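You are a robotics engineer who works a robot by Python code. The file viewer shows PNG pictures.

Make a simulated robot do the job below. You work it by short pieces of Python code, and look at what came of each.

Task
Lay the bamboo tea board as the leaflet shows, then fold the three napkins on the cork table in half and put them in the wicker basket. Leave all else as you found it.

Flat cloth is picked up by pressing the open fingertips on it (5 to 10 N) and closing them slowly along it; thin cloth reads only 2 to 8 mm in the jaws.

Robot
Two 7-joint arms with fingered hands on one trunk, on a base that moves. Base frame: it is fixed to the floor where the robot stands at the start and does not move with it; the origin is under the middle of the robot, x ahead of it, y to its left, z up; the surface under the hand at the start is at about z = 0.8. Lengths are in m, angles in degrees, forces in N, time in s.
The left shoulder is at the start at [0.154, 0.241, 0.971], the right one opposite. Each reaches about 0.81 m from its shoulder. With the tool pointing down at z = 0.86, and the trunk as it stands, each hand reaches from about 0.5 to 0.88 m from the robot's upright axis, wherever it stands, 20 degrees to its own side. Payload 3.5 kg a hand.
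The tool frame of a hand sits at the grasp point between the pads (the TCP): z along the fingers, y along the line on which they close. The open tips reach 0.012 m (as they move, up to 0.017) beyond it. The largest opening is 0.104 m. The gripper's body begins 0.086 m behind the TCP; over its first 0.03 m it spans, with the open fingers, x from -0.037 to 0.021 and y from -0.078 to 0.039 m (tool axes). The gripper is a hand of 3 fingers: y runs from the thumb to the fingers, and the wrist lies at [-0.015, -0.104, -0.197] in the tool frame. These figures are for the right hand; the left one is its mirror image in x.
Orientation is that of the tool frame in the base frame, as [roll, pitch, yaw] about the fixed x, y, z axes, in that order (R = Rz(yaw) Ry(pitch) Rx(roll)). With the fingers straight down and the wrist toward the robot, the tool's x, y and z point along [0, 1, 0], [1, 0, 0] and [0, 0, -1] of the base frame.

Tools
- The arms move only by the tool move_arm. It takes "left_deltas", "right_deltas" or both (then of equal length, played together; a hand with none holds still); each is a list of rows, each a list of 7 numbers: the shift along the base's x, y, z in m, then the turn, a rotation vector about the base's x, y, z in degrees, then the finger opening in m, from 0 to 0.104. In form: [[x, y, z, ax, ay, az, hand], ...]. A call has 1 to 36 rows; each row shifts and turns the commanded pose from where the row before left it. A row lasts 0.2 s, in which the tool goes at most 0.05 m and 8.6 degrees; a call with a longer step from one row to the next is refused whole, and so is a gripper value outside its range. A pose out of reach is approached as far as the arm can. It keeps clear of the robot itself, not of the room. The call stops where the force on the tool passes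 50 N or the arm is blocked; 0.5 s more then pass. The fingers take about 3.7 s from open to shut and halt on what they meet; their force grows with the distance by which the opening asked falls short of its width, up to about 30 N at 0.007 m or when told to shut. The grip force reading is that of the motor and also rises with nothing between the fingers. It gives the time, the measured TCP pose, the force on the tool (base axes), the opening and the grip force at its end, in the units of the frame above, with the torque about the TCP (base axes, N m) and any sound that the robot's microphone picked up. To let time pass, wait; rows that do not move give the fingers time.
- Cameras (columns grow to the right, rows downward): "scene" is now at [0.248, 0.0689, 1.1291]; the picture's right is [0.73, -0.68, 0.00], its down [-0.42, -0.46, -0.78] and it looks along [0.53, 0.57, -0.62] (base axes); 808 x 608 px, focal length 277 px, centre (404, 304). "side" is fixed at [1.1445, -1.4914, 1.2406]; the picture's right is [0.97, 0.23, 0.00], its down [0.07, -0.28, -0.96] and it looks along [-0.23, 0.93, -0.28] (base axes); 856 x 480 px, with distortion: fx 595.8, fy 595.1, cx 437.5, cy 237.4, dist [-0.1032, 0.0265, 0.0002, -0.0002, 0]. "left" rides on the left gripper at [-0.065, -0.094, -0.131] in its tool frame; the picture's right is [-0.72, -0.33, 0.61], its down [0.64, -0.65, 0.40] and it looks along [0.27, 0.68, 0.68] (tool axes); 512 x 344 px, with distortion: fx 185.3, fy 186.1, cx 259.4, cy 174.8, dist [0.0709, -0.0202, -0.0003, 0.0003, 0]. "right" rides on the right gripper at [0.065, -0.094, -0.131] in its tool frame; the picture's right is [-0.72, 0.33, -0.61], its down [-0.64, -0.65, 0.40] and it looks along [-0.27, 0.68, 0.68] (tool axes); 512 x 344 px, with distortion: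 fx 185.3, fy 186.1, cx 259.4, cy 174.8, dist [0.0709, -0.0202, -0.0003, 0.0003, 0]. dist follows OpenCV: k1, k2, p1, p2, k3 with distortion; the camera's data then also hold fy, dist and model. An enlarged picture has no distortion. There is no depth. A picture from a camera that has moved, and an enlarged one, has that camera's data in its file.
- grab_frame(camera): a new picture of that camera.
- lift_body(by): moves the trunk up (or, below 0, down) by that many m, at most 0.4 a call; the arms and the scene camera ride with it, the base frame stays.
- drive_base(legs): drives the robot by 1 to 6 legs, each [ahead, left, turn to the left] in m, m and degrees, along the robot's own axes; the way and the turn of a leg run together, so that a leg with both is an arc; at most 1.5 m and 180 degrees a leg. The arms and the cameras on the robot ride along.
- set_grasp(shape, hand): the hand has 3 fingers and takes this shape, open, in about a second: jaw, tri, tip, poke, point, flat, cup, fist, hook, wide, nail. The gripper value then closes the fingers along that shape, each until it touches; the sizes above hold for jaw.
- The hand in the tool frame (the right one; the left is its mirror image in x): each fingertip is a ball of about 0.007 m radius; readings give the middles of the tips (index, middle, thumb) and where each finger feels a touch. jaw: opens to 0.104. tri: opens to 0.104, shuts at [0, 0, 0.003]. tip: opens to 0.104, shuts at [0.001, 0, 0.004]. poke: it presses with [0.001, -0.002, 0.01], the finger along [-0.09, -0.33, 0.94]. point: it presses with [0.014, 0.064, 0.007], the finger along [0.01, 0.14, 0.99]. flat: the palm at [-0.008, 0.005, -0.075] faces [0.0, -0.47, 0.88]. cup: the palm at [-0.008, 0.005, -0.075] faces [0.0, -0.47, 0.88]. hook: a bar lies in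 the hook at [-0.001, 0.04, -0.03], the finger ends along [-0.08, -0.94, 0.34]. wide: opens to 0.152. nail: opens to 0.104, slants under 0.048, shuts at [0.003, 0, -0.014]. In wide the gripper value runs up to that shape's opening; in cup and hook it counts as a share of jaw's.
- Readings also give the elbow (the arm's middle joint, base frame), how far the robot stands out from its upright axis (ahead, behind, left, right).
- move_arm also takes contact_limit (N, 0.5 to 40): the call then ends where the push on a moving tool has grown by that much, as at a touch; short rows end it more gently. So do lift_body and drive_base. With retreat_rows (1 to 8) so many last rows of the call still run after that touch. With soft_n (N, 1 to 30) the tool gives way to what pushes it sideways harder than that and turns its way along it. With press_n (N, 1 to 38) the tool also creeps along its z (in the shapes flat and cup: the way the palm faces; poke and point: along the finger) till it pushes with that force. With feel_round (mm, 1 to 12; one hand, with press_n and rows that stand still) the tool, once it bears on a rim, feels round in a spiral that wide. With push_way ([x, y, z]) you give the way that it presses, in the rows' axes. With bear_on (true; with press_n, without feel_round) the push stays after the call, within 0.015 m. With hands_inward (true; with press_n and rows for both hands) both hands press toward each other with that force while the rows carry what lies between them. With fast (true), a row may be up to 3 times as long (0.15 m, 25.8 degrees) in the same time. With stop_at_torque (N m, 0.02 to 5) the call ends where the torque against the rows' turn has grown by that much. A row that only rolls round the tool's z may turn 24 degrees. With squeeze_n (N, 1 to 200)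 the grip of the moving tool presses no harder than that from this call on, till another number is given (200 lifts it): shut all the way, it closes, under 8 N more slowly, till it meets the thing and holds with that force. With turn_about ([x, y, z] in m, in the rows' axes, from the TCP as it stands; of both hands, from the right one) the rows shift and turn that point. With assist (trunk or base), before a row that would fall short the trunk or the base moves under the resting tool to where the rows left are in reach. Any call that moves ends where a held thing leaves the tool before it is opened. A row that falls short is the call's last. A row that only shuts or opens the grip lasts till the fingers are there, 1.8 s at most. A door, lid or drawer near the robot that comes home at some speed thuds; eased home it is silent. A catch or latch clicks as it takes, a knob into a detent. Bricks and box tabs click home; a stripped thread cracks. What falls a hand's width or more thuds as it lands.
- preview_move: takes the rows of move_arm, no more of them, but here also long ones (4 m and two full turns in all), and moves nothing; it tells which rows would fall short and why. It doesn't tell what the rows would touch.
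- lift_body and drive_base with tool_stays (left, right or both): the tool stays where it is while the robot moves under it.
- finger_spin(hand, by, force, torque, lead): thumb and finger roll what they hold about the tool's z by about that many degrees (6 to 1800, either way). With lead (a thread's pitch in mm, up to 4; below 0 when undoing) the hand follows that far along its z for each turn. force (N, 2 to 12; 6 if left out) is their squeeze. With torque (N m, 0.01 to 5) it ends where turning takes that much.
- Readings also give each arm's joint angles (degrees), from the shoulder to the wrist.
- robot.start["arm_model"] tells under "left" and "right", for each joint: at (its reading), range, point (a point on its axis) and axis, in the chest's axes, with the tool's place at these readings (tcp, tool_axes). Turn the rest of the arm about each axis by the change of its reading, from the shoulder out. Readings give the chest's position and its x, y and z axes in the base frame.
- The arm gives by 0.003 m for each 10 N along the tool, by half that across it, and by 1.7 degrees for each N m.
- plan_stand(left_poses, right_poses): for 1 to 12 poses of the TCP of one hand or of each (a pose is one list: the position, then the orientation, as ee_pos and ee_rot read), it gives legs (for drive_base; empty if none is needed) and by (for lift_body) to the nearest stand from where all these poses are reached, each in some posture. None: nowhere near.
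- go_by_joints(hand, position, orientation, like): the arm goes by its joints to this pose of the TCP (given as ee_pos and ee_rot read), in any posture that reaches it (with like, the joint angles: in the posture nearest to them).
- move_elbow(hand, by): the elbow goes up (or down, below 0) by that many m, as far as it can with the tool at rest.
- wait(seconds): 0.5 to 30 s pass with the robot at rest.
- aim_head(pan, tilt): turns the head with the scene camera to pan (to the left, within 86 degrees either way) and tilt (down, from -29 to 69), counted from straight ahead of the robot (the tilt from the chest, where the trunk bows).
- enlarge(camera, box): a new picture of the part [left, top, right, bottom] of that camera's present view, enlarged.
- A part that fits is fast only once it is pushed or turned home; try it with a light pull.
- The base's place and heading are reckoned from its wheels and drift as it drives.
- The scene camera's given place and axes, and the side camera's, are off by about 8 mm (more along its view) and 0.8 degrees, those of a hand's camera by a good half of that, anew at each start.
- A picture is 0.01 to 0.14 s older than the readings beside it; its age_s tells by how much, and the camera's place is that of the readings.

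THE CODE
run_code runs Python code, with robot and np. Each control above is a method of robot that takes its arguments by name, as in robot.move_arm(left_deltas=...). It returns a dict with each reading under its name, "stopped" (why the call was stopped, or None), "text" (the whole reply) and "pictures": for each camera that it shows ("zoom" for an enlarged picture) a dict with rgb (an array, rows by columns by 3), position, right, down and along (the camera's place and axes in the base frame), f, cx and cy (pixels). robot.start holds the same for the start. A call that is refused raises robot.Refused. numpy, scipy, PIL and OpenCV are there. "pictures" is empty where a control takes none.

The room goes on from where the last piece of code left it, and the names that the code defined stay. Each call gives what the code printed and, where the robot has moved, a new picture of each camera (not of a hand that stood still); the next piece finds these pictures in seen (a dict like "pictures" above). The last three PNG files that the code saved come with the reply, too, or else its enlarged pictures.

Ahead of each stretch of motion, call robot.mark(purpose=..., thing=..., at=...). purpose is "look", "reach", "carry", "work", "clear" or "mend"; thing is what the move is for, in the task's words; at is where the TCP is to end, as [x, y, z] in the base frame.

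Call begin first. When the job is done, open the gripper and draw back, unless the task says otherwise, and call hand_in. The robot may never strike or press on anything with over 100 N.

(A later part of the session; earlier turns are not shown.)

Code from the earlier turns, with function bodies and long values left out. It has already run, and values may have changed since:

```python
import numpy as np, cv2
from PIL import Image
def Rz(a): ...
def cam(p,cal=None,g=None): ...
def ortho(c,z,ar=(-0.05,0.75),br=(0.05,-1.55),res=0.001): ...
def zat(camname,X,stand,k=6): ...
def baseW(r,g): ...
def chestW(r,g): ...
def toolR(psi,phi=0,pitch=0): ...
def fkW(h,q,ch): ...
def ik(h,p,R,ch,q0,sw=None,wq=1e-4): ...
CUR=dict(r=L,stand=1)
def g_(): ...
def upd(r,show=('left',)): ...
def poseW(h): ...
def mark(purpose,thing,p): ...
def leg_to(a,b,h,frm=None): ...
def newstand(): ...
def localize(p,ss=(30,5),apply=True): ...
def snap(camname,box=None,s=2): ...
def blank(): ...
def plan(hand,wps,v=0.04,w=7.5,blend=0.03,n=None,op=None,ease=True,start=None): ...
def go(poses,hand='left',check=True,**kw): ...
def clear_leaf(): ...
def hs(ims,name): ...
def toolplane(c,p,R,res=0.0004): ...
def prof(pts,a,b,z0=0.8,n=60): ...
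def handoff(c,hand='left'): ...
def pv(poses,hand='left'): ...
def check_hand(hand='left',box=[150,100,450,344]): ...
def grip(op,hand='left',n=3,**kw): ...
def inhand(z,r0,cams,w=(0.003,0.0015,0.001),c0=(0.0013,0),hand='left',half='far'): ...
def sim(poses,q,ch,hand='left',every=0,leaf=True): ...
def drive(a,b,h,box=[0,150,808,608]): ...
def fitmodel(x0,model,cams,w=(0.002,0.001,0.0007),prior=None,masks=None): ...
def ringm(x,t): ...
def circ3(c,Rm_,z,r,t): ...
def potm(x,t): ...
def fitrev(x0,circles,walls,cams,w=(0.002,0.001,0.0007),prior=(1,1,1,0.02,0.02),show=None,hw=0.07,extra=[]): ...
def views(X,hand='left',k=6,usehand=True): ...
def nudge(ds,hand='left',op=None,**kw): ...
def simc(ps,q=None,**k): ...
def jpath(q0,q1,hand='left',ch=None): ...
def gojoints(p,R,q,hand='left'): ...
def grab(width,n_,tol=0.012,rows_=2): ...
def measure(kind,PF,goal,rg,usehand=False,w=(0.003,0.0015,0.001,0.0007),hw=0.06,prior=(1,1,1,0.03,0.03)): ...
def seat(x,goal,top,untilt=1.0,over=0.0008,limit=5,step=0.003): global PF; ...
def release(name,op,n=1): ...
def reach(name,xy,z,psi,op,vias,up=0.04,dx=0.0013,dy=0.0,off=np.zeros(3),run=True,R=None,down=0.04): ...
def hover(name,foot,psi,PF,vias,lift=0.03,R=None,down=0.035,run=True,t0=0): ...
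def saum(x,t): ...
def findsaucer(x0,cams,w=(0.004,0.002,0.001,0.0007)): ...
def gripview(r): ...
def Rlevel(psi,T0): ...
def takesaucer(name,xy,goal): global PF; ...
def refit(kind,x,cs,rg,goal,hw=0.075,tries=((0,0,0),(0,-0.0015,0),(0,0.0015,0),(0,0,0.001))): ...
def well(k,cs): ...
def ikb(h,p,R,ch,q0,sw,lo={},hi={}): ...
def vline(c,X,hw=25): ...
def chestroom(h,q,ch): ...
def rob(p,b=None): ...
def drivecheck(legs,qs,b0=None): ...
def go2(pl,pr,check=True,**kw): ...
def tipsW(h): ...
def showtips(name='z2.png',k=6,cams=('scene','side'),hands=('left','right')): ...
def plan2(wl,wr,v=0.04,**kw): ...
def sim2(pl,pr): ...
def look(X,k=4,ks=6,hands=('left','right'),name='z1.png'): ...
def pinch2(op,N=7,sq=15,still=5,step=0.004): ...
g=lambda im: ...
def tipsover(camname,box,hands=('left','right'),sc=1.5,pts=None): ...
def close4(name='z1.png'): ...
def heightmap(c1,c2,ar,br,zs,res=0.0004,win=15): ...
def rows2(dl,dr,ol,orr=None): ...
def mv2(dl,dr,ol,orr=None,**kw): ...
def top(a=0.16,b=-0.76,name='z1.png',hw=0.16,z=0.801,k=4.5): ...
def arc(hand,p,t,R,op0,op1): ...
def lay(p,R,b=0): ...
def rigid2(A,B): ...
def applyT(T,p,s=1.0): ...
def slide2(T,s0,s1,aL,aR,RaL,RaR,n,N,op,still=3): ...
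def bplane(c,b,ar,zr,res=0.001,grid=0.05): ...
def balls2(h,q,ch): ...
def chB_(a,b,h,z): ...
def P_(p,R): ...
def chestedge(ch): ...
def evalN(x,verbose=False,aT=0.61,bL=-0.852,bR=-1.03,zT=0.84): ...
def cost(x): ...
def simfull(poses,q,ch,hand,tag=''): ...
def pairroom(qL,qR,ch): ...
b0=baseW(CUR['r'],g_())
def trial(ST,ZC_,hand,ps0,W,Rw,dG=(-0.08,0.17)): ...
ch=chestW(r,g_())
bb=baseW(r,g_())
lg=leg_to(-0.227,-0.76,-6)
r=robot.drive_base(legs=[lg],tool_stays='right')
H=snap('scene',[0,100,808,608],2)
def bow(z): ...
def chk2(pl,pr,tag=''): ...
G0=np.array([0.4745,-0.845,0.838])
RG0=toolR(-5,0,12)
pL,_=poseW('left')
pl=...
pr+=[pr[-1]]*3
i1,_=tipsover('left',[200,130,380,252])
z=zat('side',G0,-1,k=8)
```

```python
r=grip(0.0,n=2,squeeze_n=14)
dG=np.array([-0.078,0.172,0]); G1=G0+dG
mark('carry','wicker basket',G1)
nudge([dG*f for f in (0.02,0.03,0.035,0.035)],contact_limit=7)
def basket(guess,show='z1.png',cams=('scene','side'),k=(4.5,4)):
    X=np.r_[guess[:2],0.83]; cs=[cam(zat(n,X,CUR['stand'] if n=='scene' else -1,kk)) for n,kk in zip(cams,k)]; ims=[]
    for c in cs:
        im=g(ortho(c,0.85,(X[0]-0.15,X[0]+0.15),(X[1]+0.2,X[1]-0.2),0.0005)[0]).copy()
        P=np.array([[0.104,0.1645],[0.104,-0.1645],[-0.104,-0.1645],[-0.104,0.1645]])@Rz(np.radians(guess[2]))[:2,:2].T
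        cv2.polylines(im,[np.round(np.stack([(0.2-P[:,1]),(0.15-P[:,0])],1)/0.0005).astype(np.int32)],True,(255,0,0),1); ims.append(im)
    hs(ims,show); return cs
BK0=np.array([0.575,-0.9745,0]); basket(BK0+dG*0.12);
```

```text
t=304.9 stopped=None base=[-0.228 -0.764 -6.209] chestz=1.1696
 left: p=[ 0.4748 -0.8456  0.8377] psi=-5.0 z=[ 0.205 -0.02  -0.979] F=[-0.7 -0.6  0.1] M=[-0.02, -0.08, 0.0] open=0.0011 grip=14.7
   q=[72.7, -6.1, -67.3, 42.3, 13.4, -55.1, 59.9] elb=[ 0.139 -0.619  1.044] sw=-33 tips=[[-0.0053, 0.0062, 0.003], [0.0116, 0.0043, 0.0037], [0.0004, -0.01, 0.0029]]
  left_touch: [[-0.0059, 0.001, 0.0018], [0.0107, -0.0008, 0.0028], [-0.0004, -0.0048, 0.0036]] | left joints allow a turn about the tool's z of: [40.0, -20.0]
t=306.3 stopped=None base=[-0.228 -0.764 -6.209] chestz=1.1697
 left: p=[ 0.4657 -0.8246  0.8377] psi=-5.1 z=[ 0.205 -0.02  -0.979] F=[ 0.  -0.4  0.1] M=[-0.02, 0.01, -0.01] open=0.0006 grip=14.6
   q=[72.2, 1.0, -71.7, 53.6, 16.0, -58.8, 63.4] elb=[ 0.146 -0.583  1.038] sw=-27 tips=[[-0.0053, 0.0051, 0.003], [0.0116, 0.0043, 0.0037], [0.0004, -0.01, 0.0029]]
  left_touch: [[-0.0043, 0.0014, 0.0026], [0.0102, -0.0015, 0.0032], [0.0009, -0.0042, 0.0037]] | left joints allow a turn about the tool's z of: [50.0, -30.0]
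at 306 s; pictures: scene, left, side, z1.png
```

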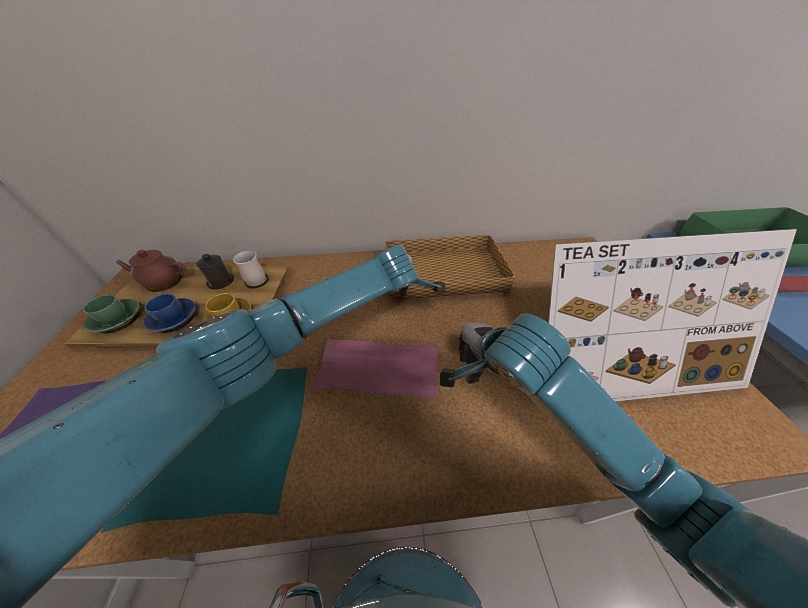

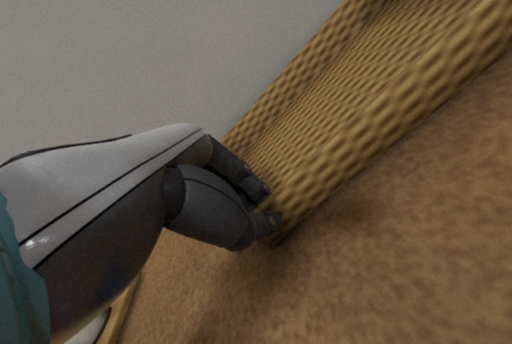

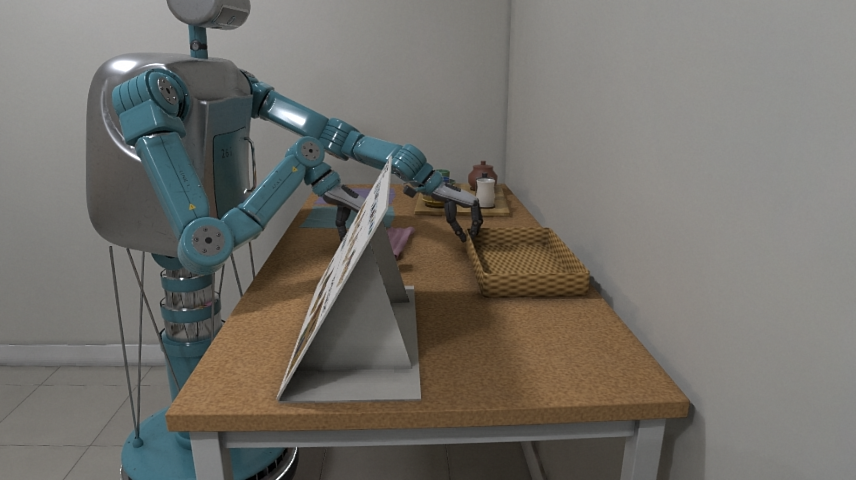

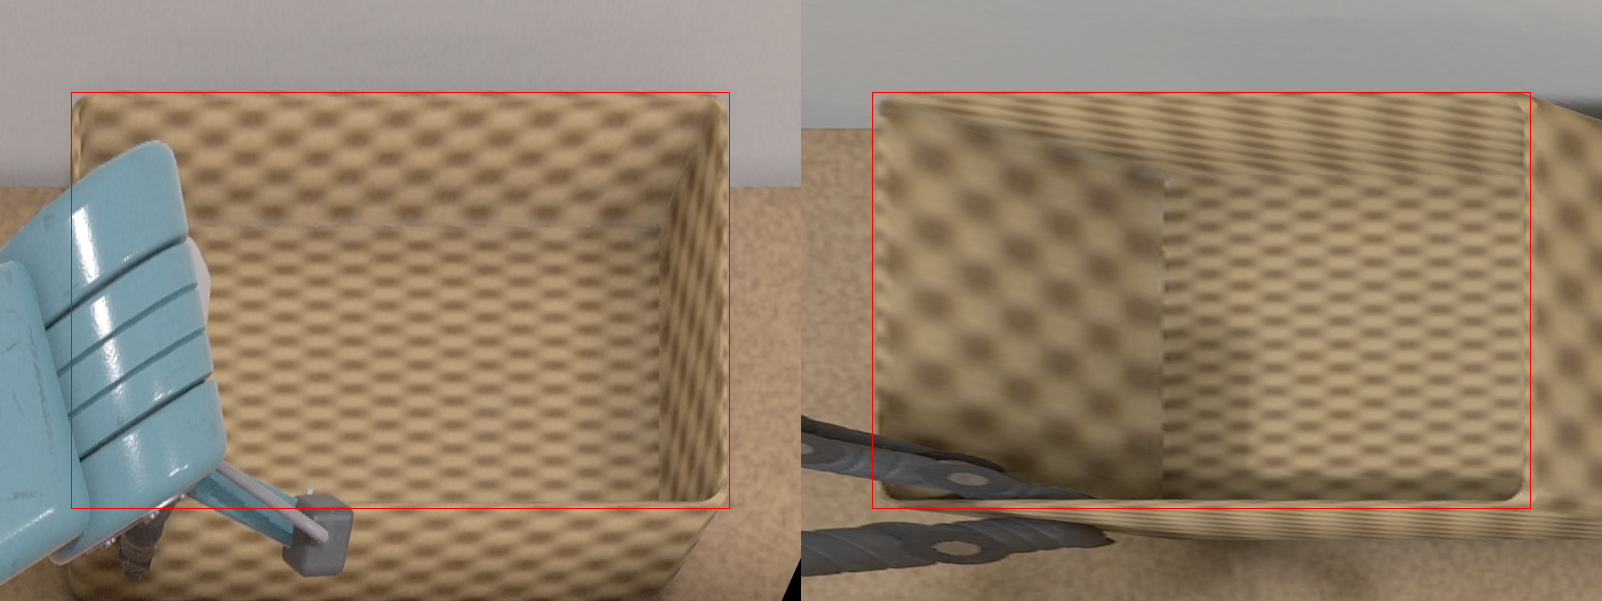

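```python
G1=np.array([0.404,-0.662,0.838]); RG1=toolR(-12,0,12)
ps=plan('left',[(G1,RG1)],v=0.018,blend=0.015,op=0.0); simfull(ps,CUR['r']['left_joint angles'],chestW(CUR['r'],g_()),'left'); print(len(ps))
mark('carry','wicker basket',G1); go(ps)
BK1=np.r_[(G1+Rz(np.radians(-7))@(BK0-G0))[:2],-7]; print(BK1); basket(BK1);
```

```text
left q [ 63.  38. -70.  96.  22. -59.  60.] sw -18 err 0.0 leaf 0.182 chest 0.017 max b -0.328 elb z 1.02 q4 [55. 96.] q6 63
12
t=309.2 stopped=None base=[-0.228 -0.764 -6.209] chestz=1.1695
 left: p=[ 0.4038 -0.6619  0.8376] psi=-11.7 z=[ 0.205 -0.044 -0.978] F=[-0.6 -1.  -0.8] M=[0.07, -0.03, 0.12] open=0.0 grip=13.9
   q=[62.5, 38.0, -69.0, 96.5, 21.3, -59.3, 59.2] elb=[ 0.103 -0.391  1.023] sw=-19 tips=[[-0.0051, 0.0066, 0.0043], [0.0116, 0.0043, 0.0037], [0.0004, -0.01, 0.0029]]
  left_touch: [[-0.0063, 0.001, 0.0021], [0.0109, -0.0009, 0.003], [0.0011, -0.0052, 0.0036]] | left joints allow a turn about the tool's z of: [40.0, -130.0]
[ 0.488  -0.8028 -7.    ]
at 309 s; pictures: scene, left, side, z1.png
```

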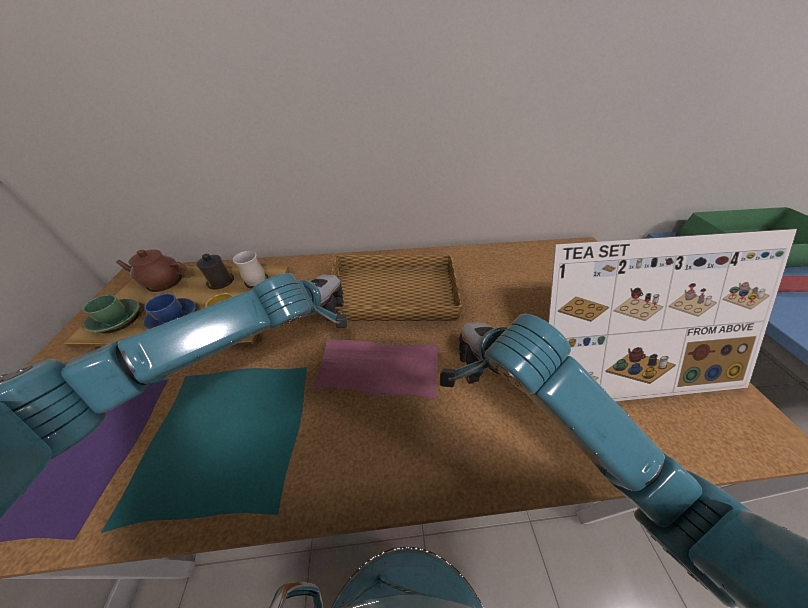

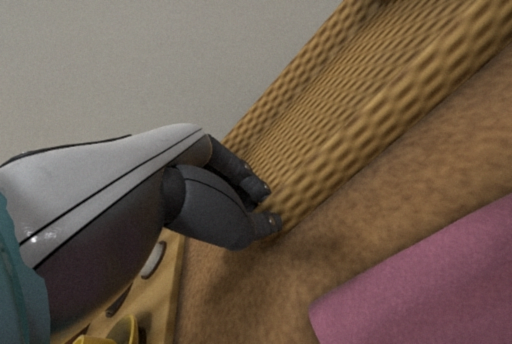

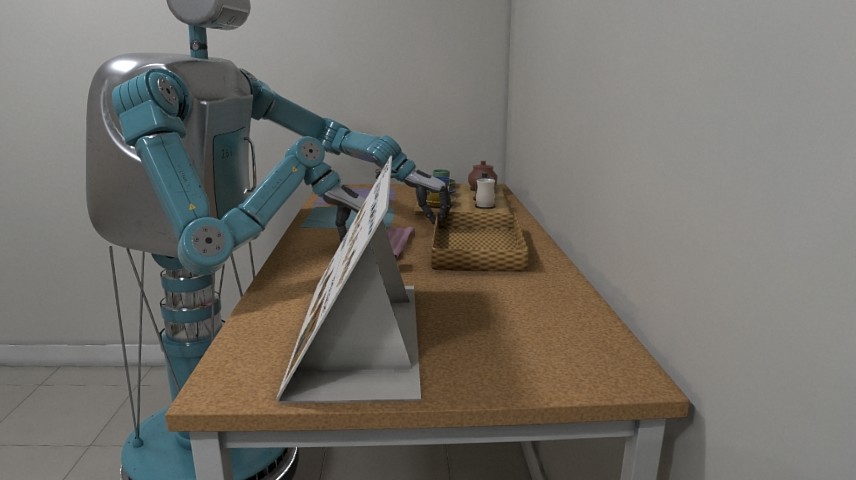

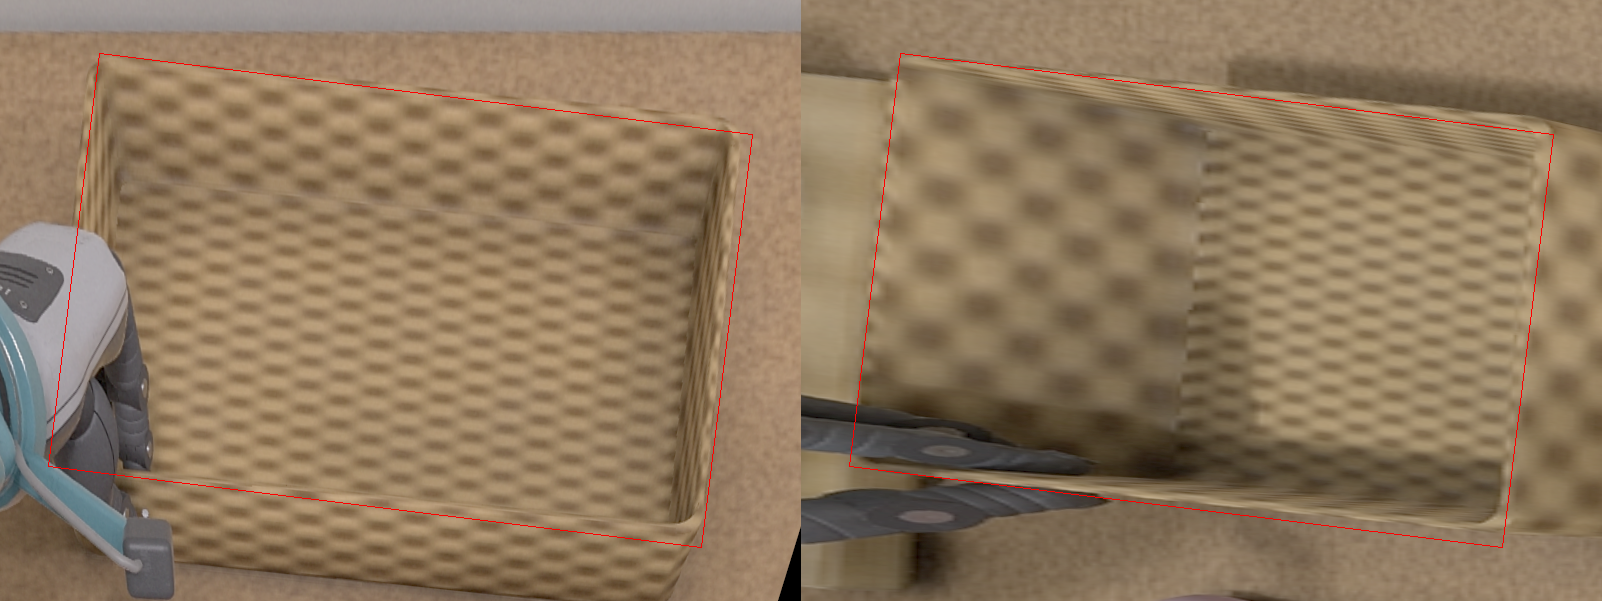

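```python
BK1=np.array([0.491,-0.800,-5.6])
c=top(a=0.27,b=-0.76,hw=0.16,k=4,z=0.806)
z=zat('side',np.array([0.32,-0.76,0.81]),-1,k=12); cz=cam(z)
HLc=snap('left',[290,180,512,344],4); HRc=snap('right',[0,0,260,240],4); cL=cam(HLc); cR=cam(HRc)
hs([g(z['rgb']),g(ortho(cR,0.806,(0.17,0.41),(-0.60,-0.92),0.0005)[0])],'z2.png'); blank()
```

```text
at 309 s; pictures: z1.png, z2.png, z0.png
```

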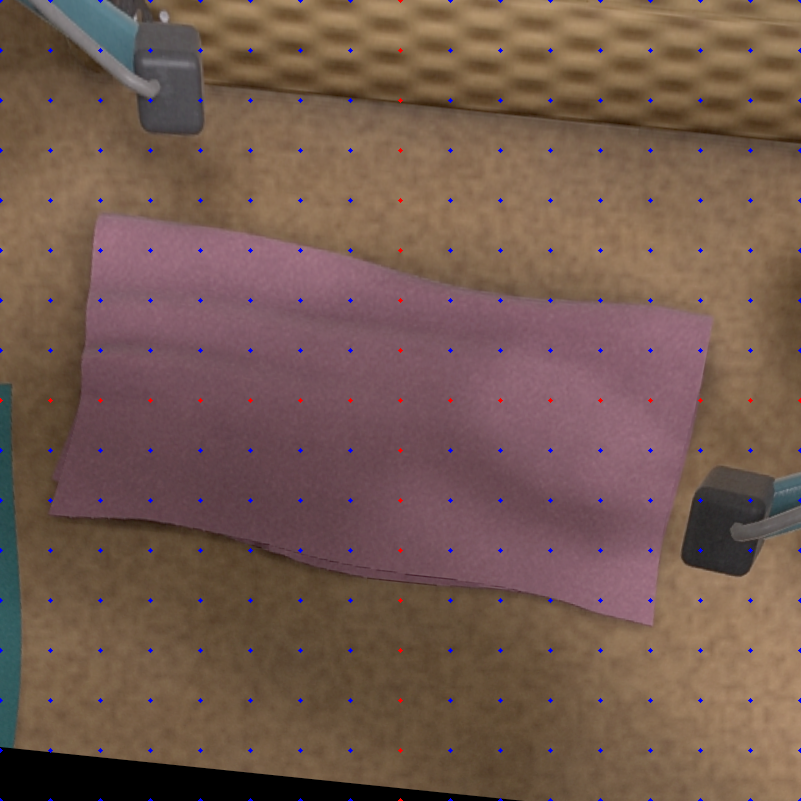

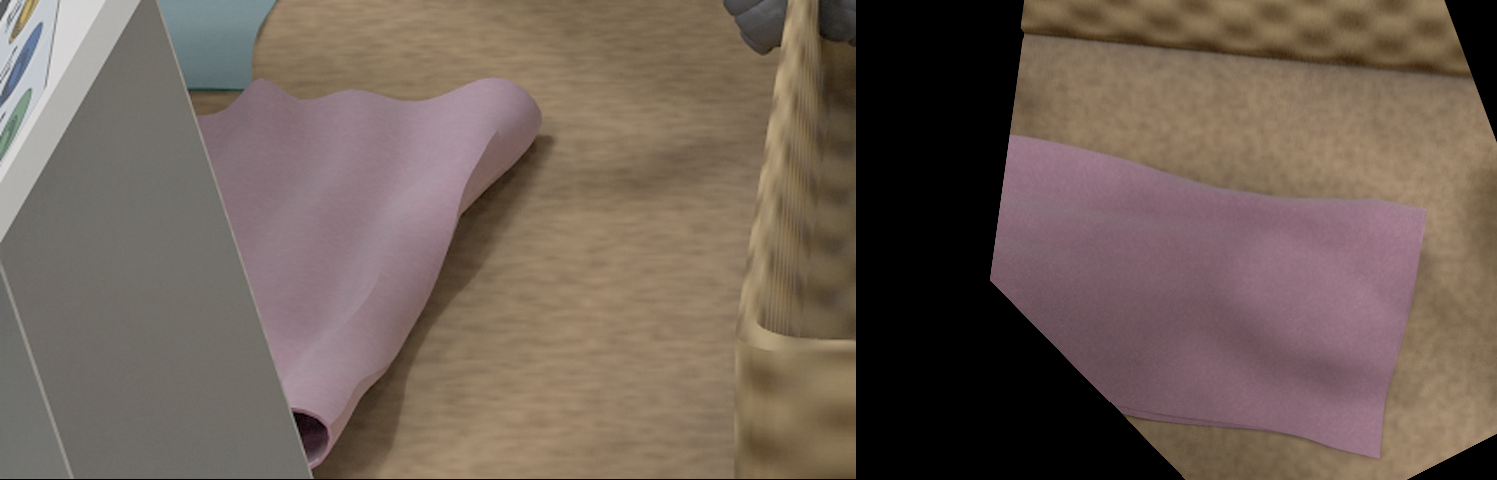

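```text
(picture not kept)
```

```python
OP=0.03
tl=np.array([0.3315,-0.667,0.8165]); tr=np.array([0.2945,-0.854,0.8165]); RLp=toolR(-12); RRp=toolR(-7)
mark('clear','wicker basket',G1+[0,0,0.04]); grip(OP,n=1)
pL,_=poseW('left'); pR,_=poseW('right')
pl=plan('left',[(pL+[-0.003,0,0.034],None),(tl+[0.02,0,0.052],RLp),(tl+[0,0,0.025],RLp),(tl,RLp)],v=[0.016,0.022,0.02,0.012],blend=0.01,op=OP)
pr=plan('right',[(tr+[-0.005,-0.005,0.028],RRp),(tr,RRp)],v=[0.02,0.012],blend=0.01,op=OP,n=len(pl))
chk2(pl,pr); mark('reach','pink napkin',tl); go2(pl,pr)
close4('z2.png'); z=zat('side',np.array([0.32,-0.76,0.81]),-1,k=10); Image.fromarray(g(z['rgb'])).save('z1.png')
```

```text
t=310.6 stopped=None base=[-0.228 -0.764 -6.209] chestz=1.1695
 left: p=[ 0.404  -0.6619  0.8379] psi=-11.7 z=[ 0.205 -0.044 -0.978] F=[-0.2 -0.8 -0.6] M=[0.06, -0.05, 0.09] open=0.0294 grip=0.1
   q=[62.5, 37.9, -69.0, 96.5, 21.3, -59.3, 59.2] elb=[ 0.103 -0.391  1.023] sw=-19 tips=[[-0.0054, 0.0221, 0.0039], [0.0109, 0.0222, 0.0037], [0.001, -0.0232, 0.0027]]
  left joints allow a turn about the tool's z of: [40.0, -130.0]
 left q [ 62.  39. -71. 105.  30. -71.  60.] sw -18 err 0.0 leaf 0.319 chest 0.09 max b -0.321 elb z 1.022 q4 [ 97. 107.] q6 74
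 right q [ 41.   6. -47.  98.   0. -91.  48.] sw -119 err 0.0 leaf 0.1 chest 0.012 max b -0.756 elb z 0.908 q4 [ 98. 124.] q6 100
  rows 10 between the arms 0.025
t=313.0 stopped=None base=[-0.228 -0.764 -6.209] chestz=1.1699
 left: p=[ 0.3311 -0.6668  0.8169] psi=-12.1 z=[ 0.002  0.001 -1.   ] F=[-0.9  0.4 -0.6] M=[-0.06, -0.17, 0.0] open=0.0294 grip=0.0
   q=[62.1, 39.5, -71.4, 105.0, 29.9, -70.3, 60.0] elb=[ 0.098 -0.385  1.023] sw=-18 tips=[[-0.0054, 0.0221, 0.0039], [0.0109, 0.0222, 0.0037], [0.001, -0.0232, 0.0027]]
 right: p=[ 0.2948 -0.854   0.8165] psi=-7.0 z=[ 0.001 -0.005 -1.   ] F=[-0.3 -0.   0.3] M=[-0.01, -0.03, 0.02] open=0.0286 grip=0.0
   q=[43.2, 7.8, -49.6, 98.1, 2.2, -90.7, 50.5] elb=[ 0.007 -1.049  0.927] sw=-122 tips=[[0.0069, 0.0214, 0.0041], [-0.0106, 0.0211, 0.003], [0.0002, -0.0229, 0.0033]]
  left joints allow a turn about the tool's z of: [140.0, -140.0] | right joints allow a turn about the tool's z of: [60.0, -140.0]
at 313 s; pictures: scene, right, left, side, z2.png, z1.png
```

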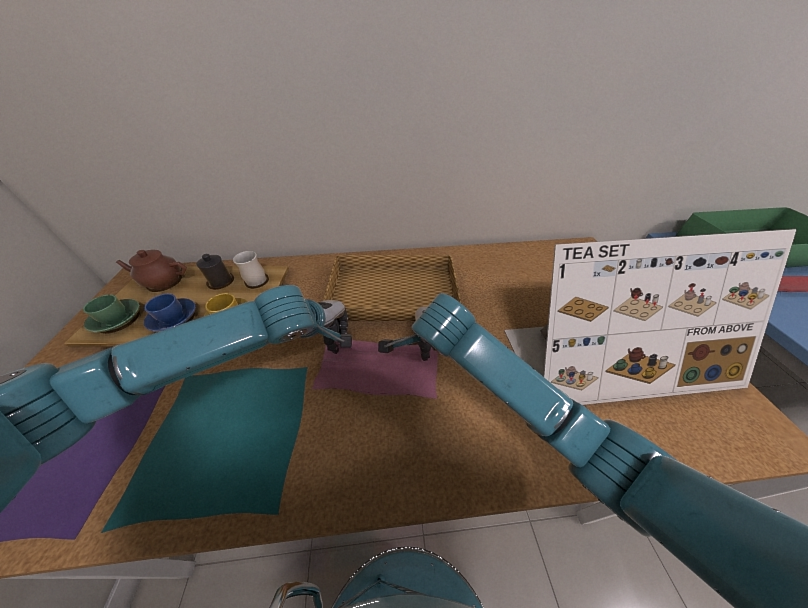

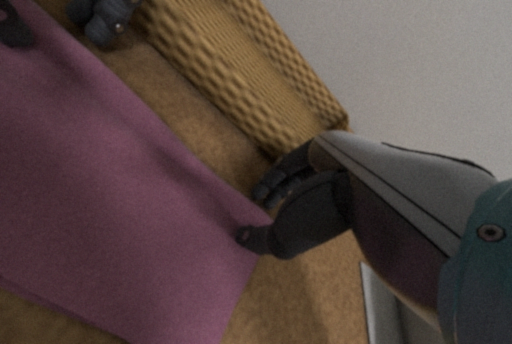

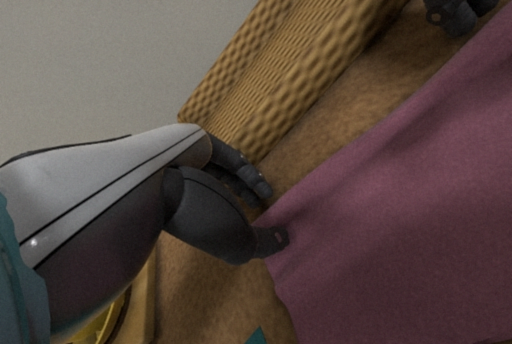

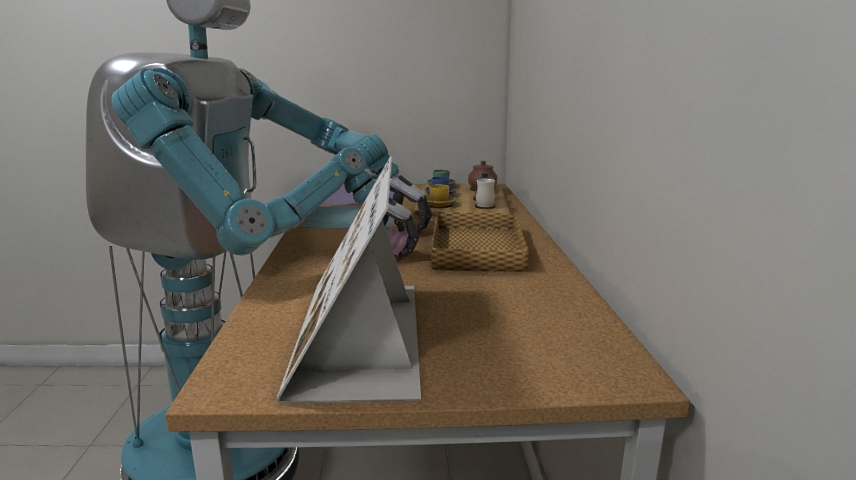

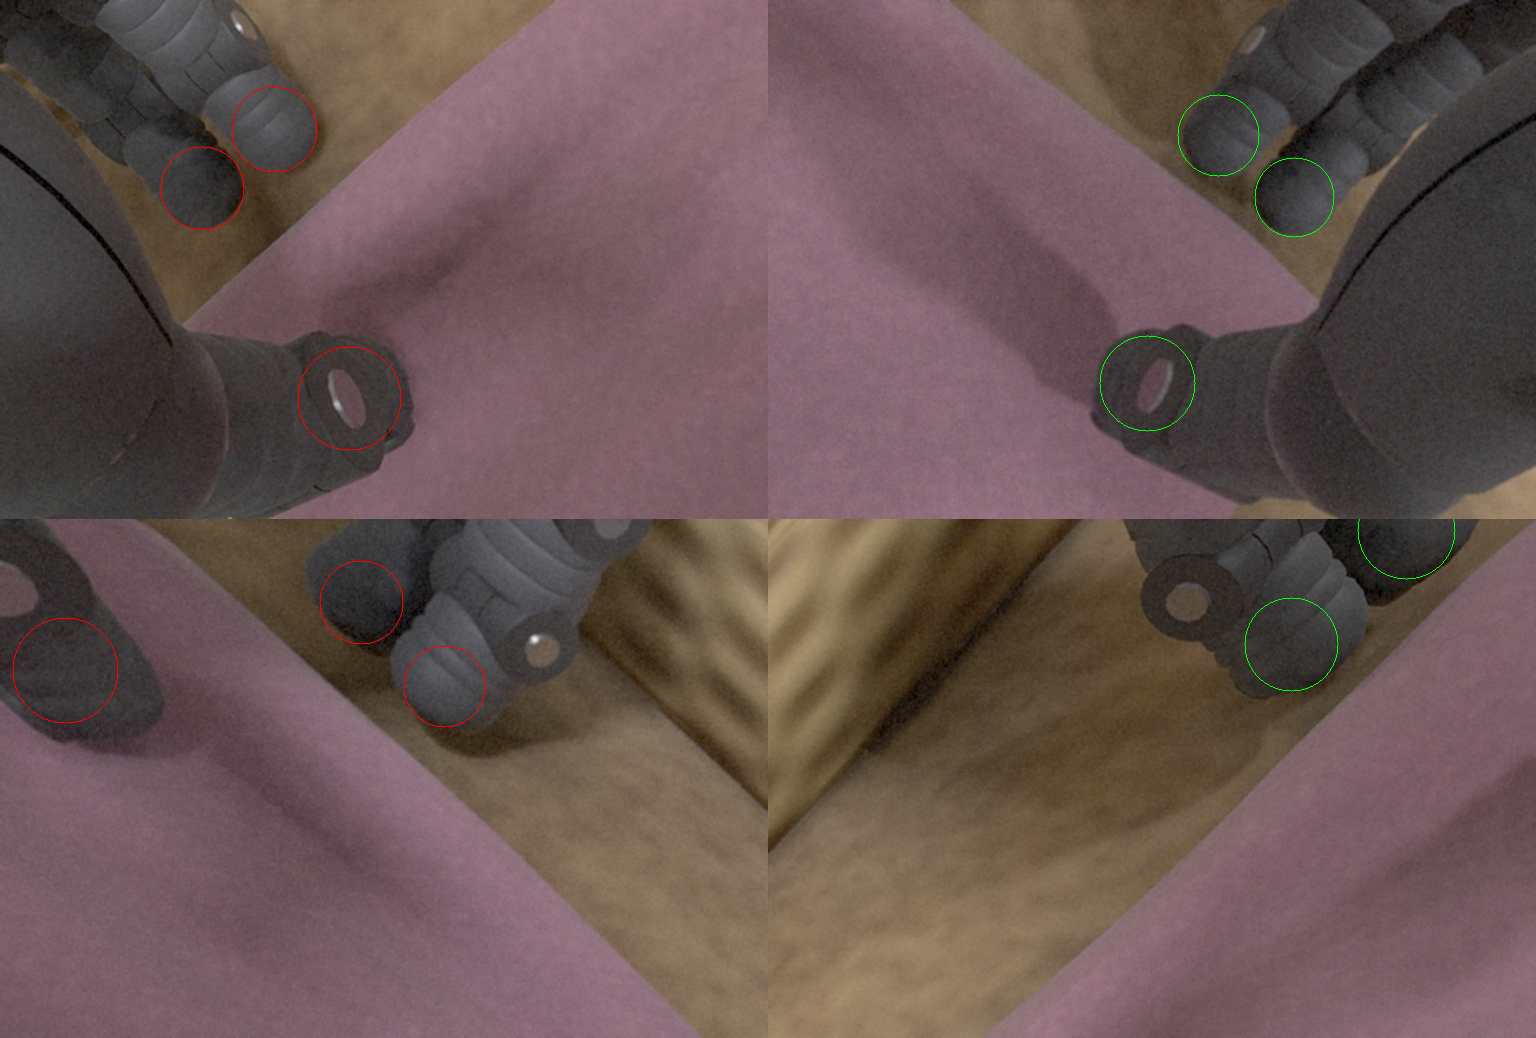

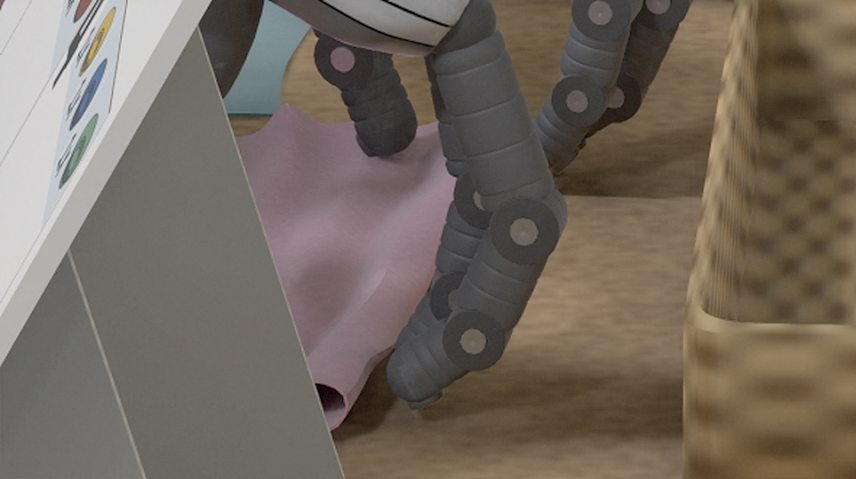

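```python
mark('reach','pink napkin',tl-[0,0,0.004])
D=[[0,0,0]]*6
mv2(D,D,[OP]*3+[0.0]*3,press_n=4,squeeze_n=10)
r=robot.wait(seconds=0.5); upd(r,('left','right'))
close4('z2.png'); top(a=0.27,k=4);
```

```text
t=316.1 stopped=None base=[-0.228 -0.764 -6.209] chestz=1.1699
 left: p=[ 0.3312 -0.6679  0.8128] psi=-12.1 z=[ 0.005 -0.003 -1.   ] F=[-1.5 -0.9  5.8] M=[-0.05, 0.05, 0.01] open=0.0 grip=10.1
   q=[61.6, 39.2, -71.5, 104.5, 29.3, -69.6, 60.1] elb=[ 0.098 -0.386  1.021] sw=-18 tips=[[-0.0047, 0.0022, 0.0037], [0.0112, 0.003, 0.0036], [0.0009, -0.0082, 0.0035]]
 right: p=[ 0.2942 -0.853   0.8136] psi=-7.0 z=[ 0.003 -0.004 -1.   ] F=[0.3 1.1 3.6] M=[-0.02, 0.05, -0.01] open=0.0 grip=10.6
   q=[42.9, 7.7, -49.7, 97.7, 1.9, -90.1, 50.6] elb=[ 0.005 -1.049  0.926] sw=-122 tips=[[0.0052, 0.0028, 0.0041], [-0.0111, 0.0024, 0.0024], [-0.001, -0.0082, 0.004]]
  left joints allow a turn about the tool's z of: [130.0, -140.0] | right joints allow a turn about the tool's z of: [60.0, -140.0]
['left_mean force: [-0.97, -0.05, 2.89]', 'right_mean force: [-0.85, 0.44, 3.28]']
t=316.6 stopped=None base=[-0.228 -0.764 -6.209] chestz=1.1699
 left: p=[ 0.331  -0.668   0.8128] psi=-12.1 z=[ 0.005 -0.003 -1.   ] F=[-0.5 -0.5  5.4] M=[-0.11, 0.08, -0.03] open=0.0 grip=10.1
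   q=[61.5, 39.2, -71.5, 104.5, 29.3, -69.6, 60.1] elb=[ 0.098 -0.386  1.021] sw=-18 tips=[[-0.0047, 0.0022, 0.0037], [0.0112, 0.003, 0.0036], [0.0009, -0.0082, 0.0035]]
 right: p=[ 0.2941 -0.853   0.8136] psi=-7.0 z=[ 0.003 -0.004 -1.   ] F=[0.3 1.3 4.2] M=[-0.05, 0.06, -0.02] open=0.0 grip=10.2
   q=[42.8, 7.7, -49.7, 97.7, 1.9, -90.1, 50.6] elb=[ 0.005 -1.049  0.926] sw=-122 tips=[[0.0052, 0.0028, 0.0041], [-0.0111, 0.0024, 0.0024], [-0.001, -0.0082, 0.004]]
at 317 s; pictures: scene, right, left, side, z2.png, z1.png
```

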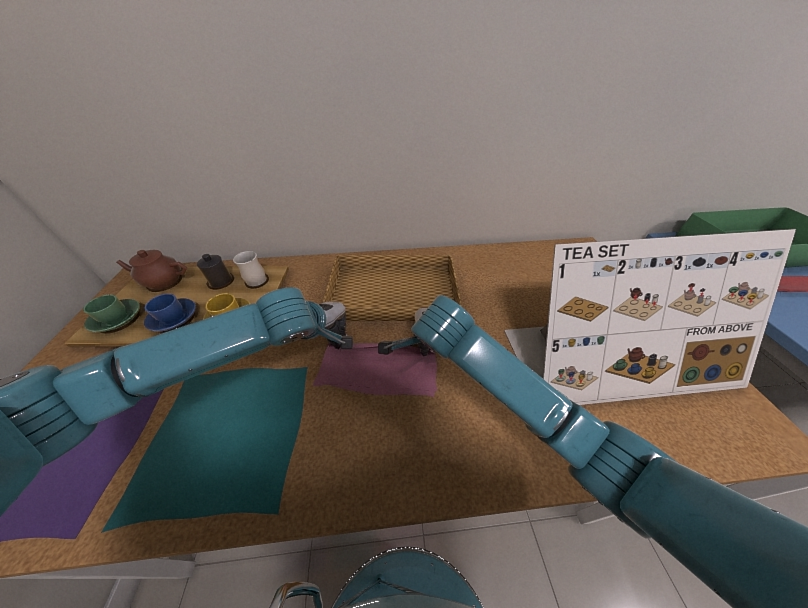

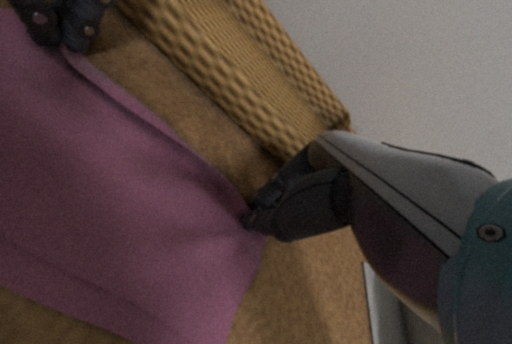

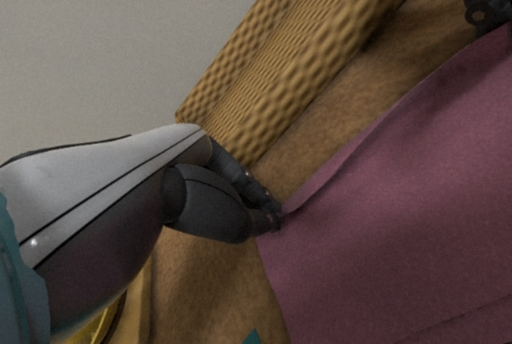

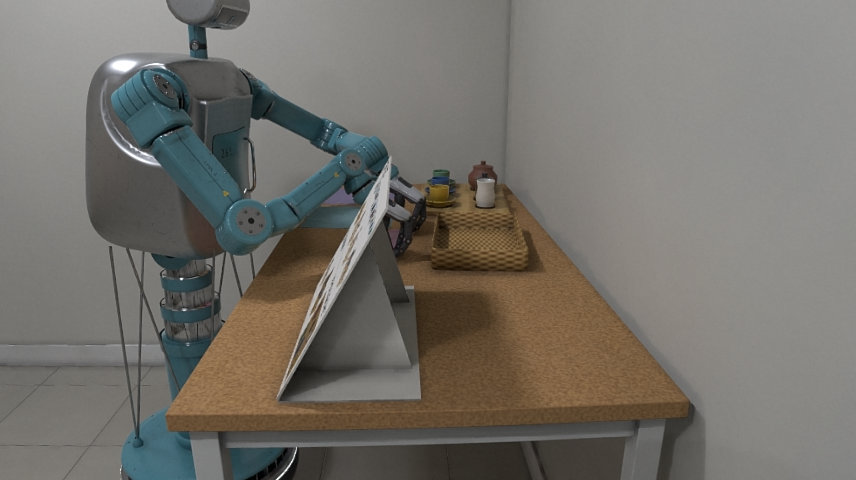

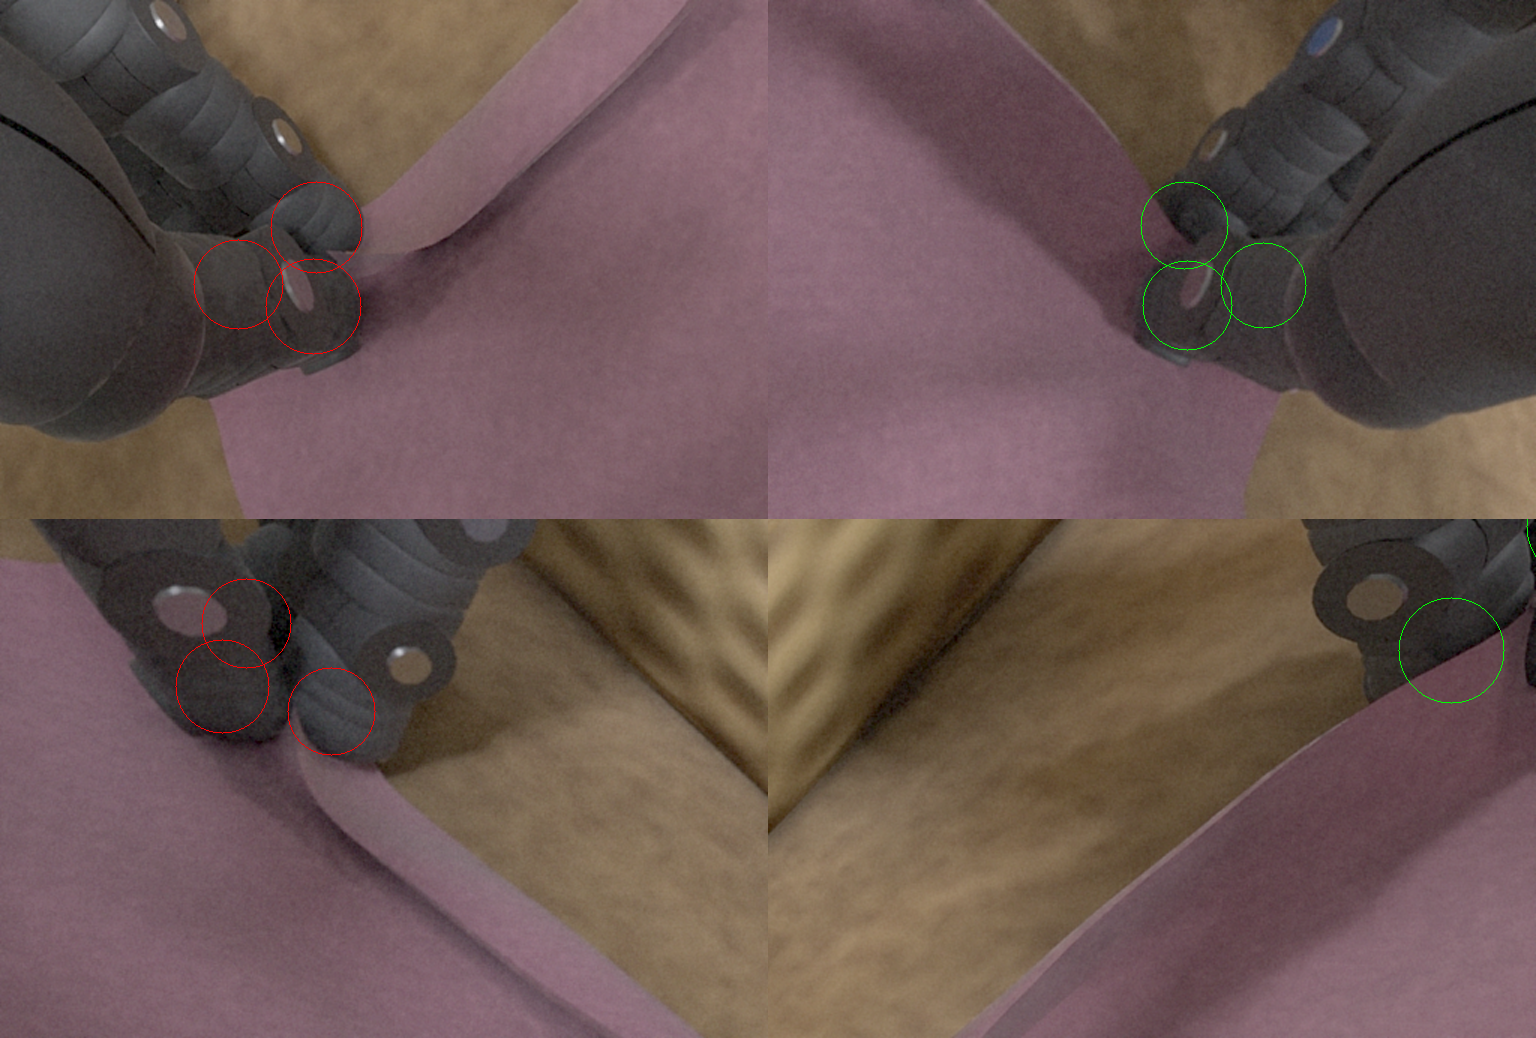

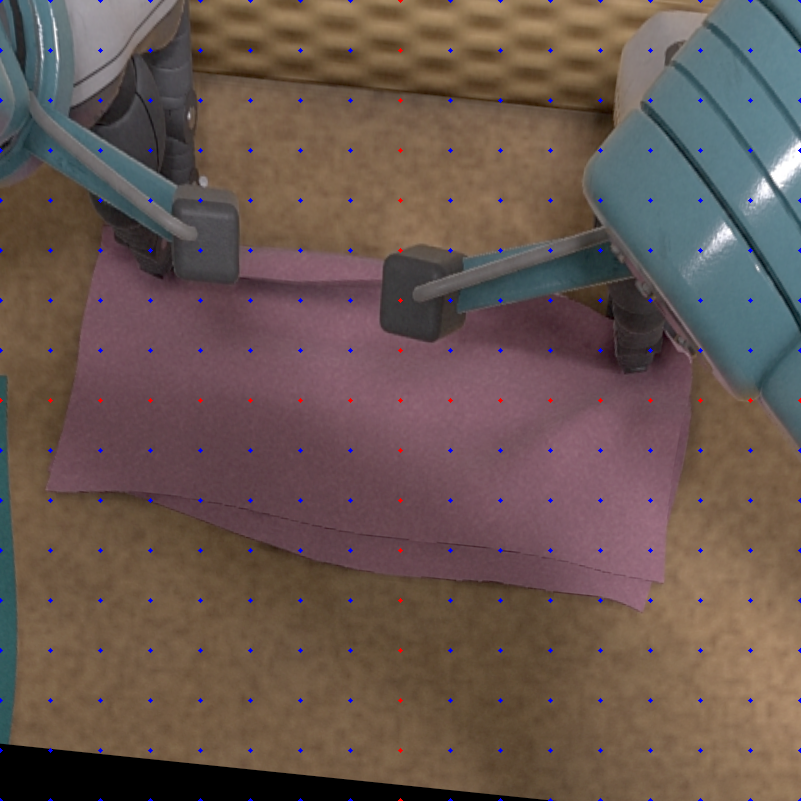

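```python
mark('carry','pink napkin',np.array([0.54,-0.71,0.832]))
D=[[0,0,z] for z in (0.004,0.008,0.011,0.011,0.008)]
mv2(D,D,0.0)
close4('z2.png'); look(np.array([0.29,-0.76,0.83]),hands=None);
```

```text
t=318.1 stopped=None base=[-0.228 -0.764 -6.209] chestz=1.1698
 left: p=[ 0.331  -0.6668  0.8527] psi=-12.1 z=[ 0.003 -0.001 -1.   ] F=[-0.1 -0.3 -0.5] M=[0.0, -0.02, -0.01] open=0.0 grip=9.6
   q=[64.8, 40.2, -69.0, 108.4, 33.6, -74.9, 58.9] elb=[ 0.104 -0.381  1.036] sw=-19 tips=[[-0.0047, 0.0022, 0.0037], [0.0112, 0.003, 0.0036], [0.0009, -0.0082, 0.0035]]
 right: p=[ 0.2944 -0.8536  0.8546] psi=-7.0 z=[ 0.001 -0.004 -1.   ] F=[ 0.3 -0.2 -0.6] M=[0.04, 0.02, 0.02] open=0.0 grip=10.0
   q=[45.9, 6.7, -47.6, 101.6, 3.8, -96.9, 48.8] elb=[ 0.019 -1.046  0.936] sw=-122 tips=[[0.0052, 0.0028, 0.0041], [-0.0111, 0.0024, 0.0024], [-0.001, -0.0082, 0.004]]
  left joints allow a turn about the tool's z of: [150.0, -160.0] | right joints allow a turn about the tool's z of: [40.0, -150.0]
[]
at 319 s; pictures: scene, right, left, side, z2.png, z1.png
```

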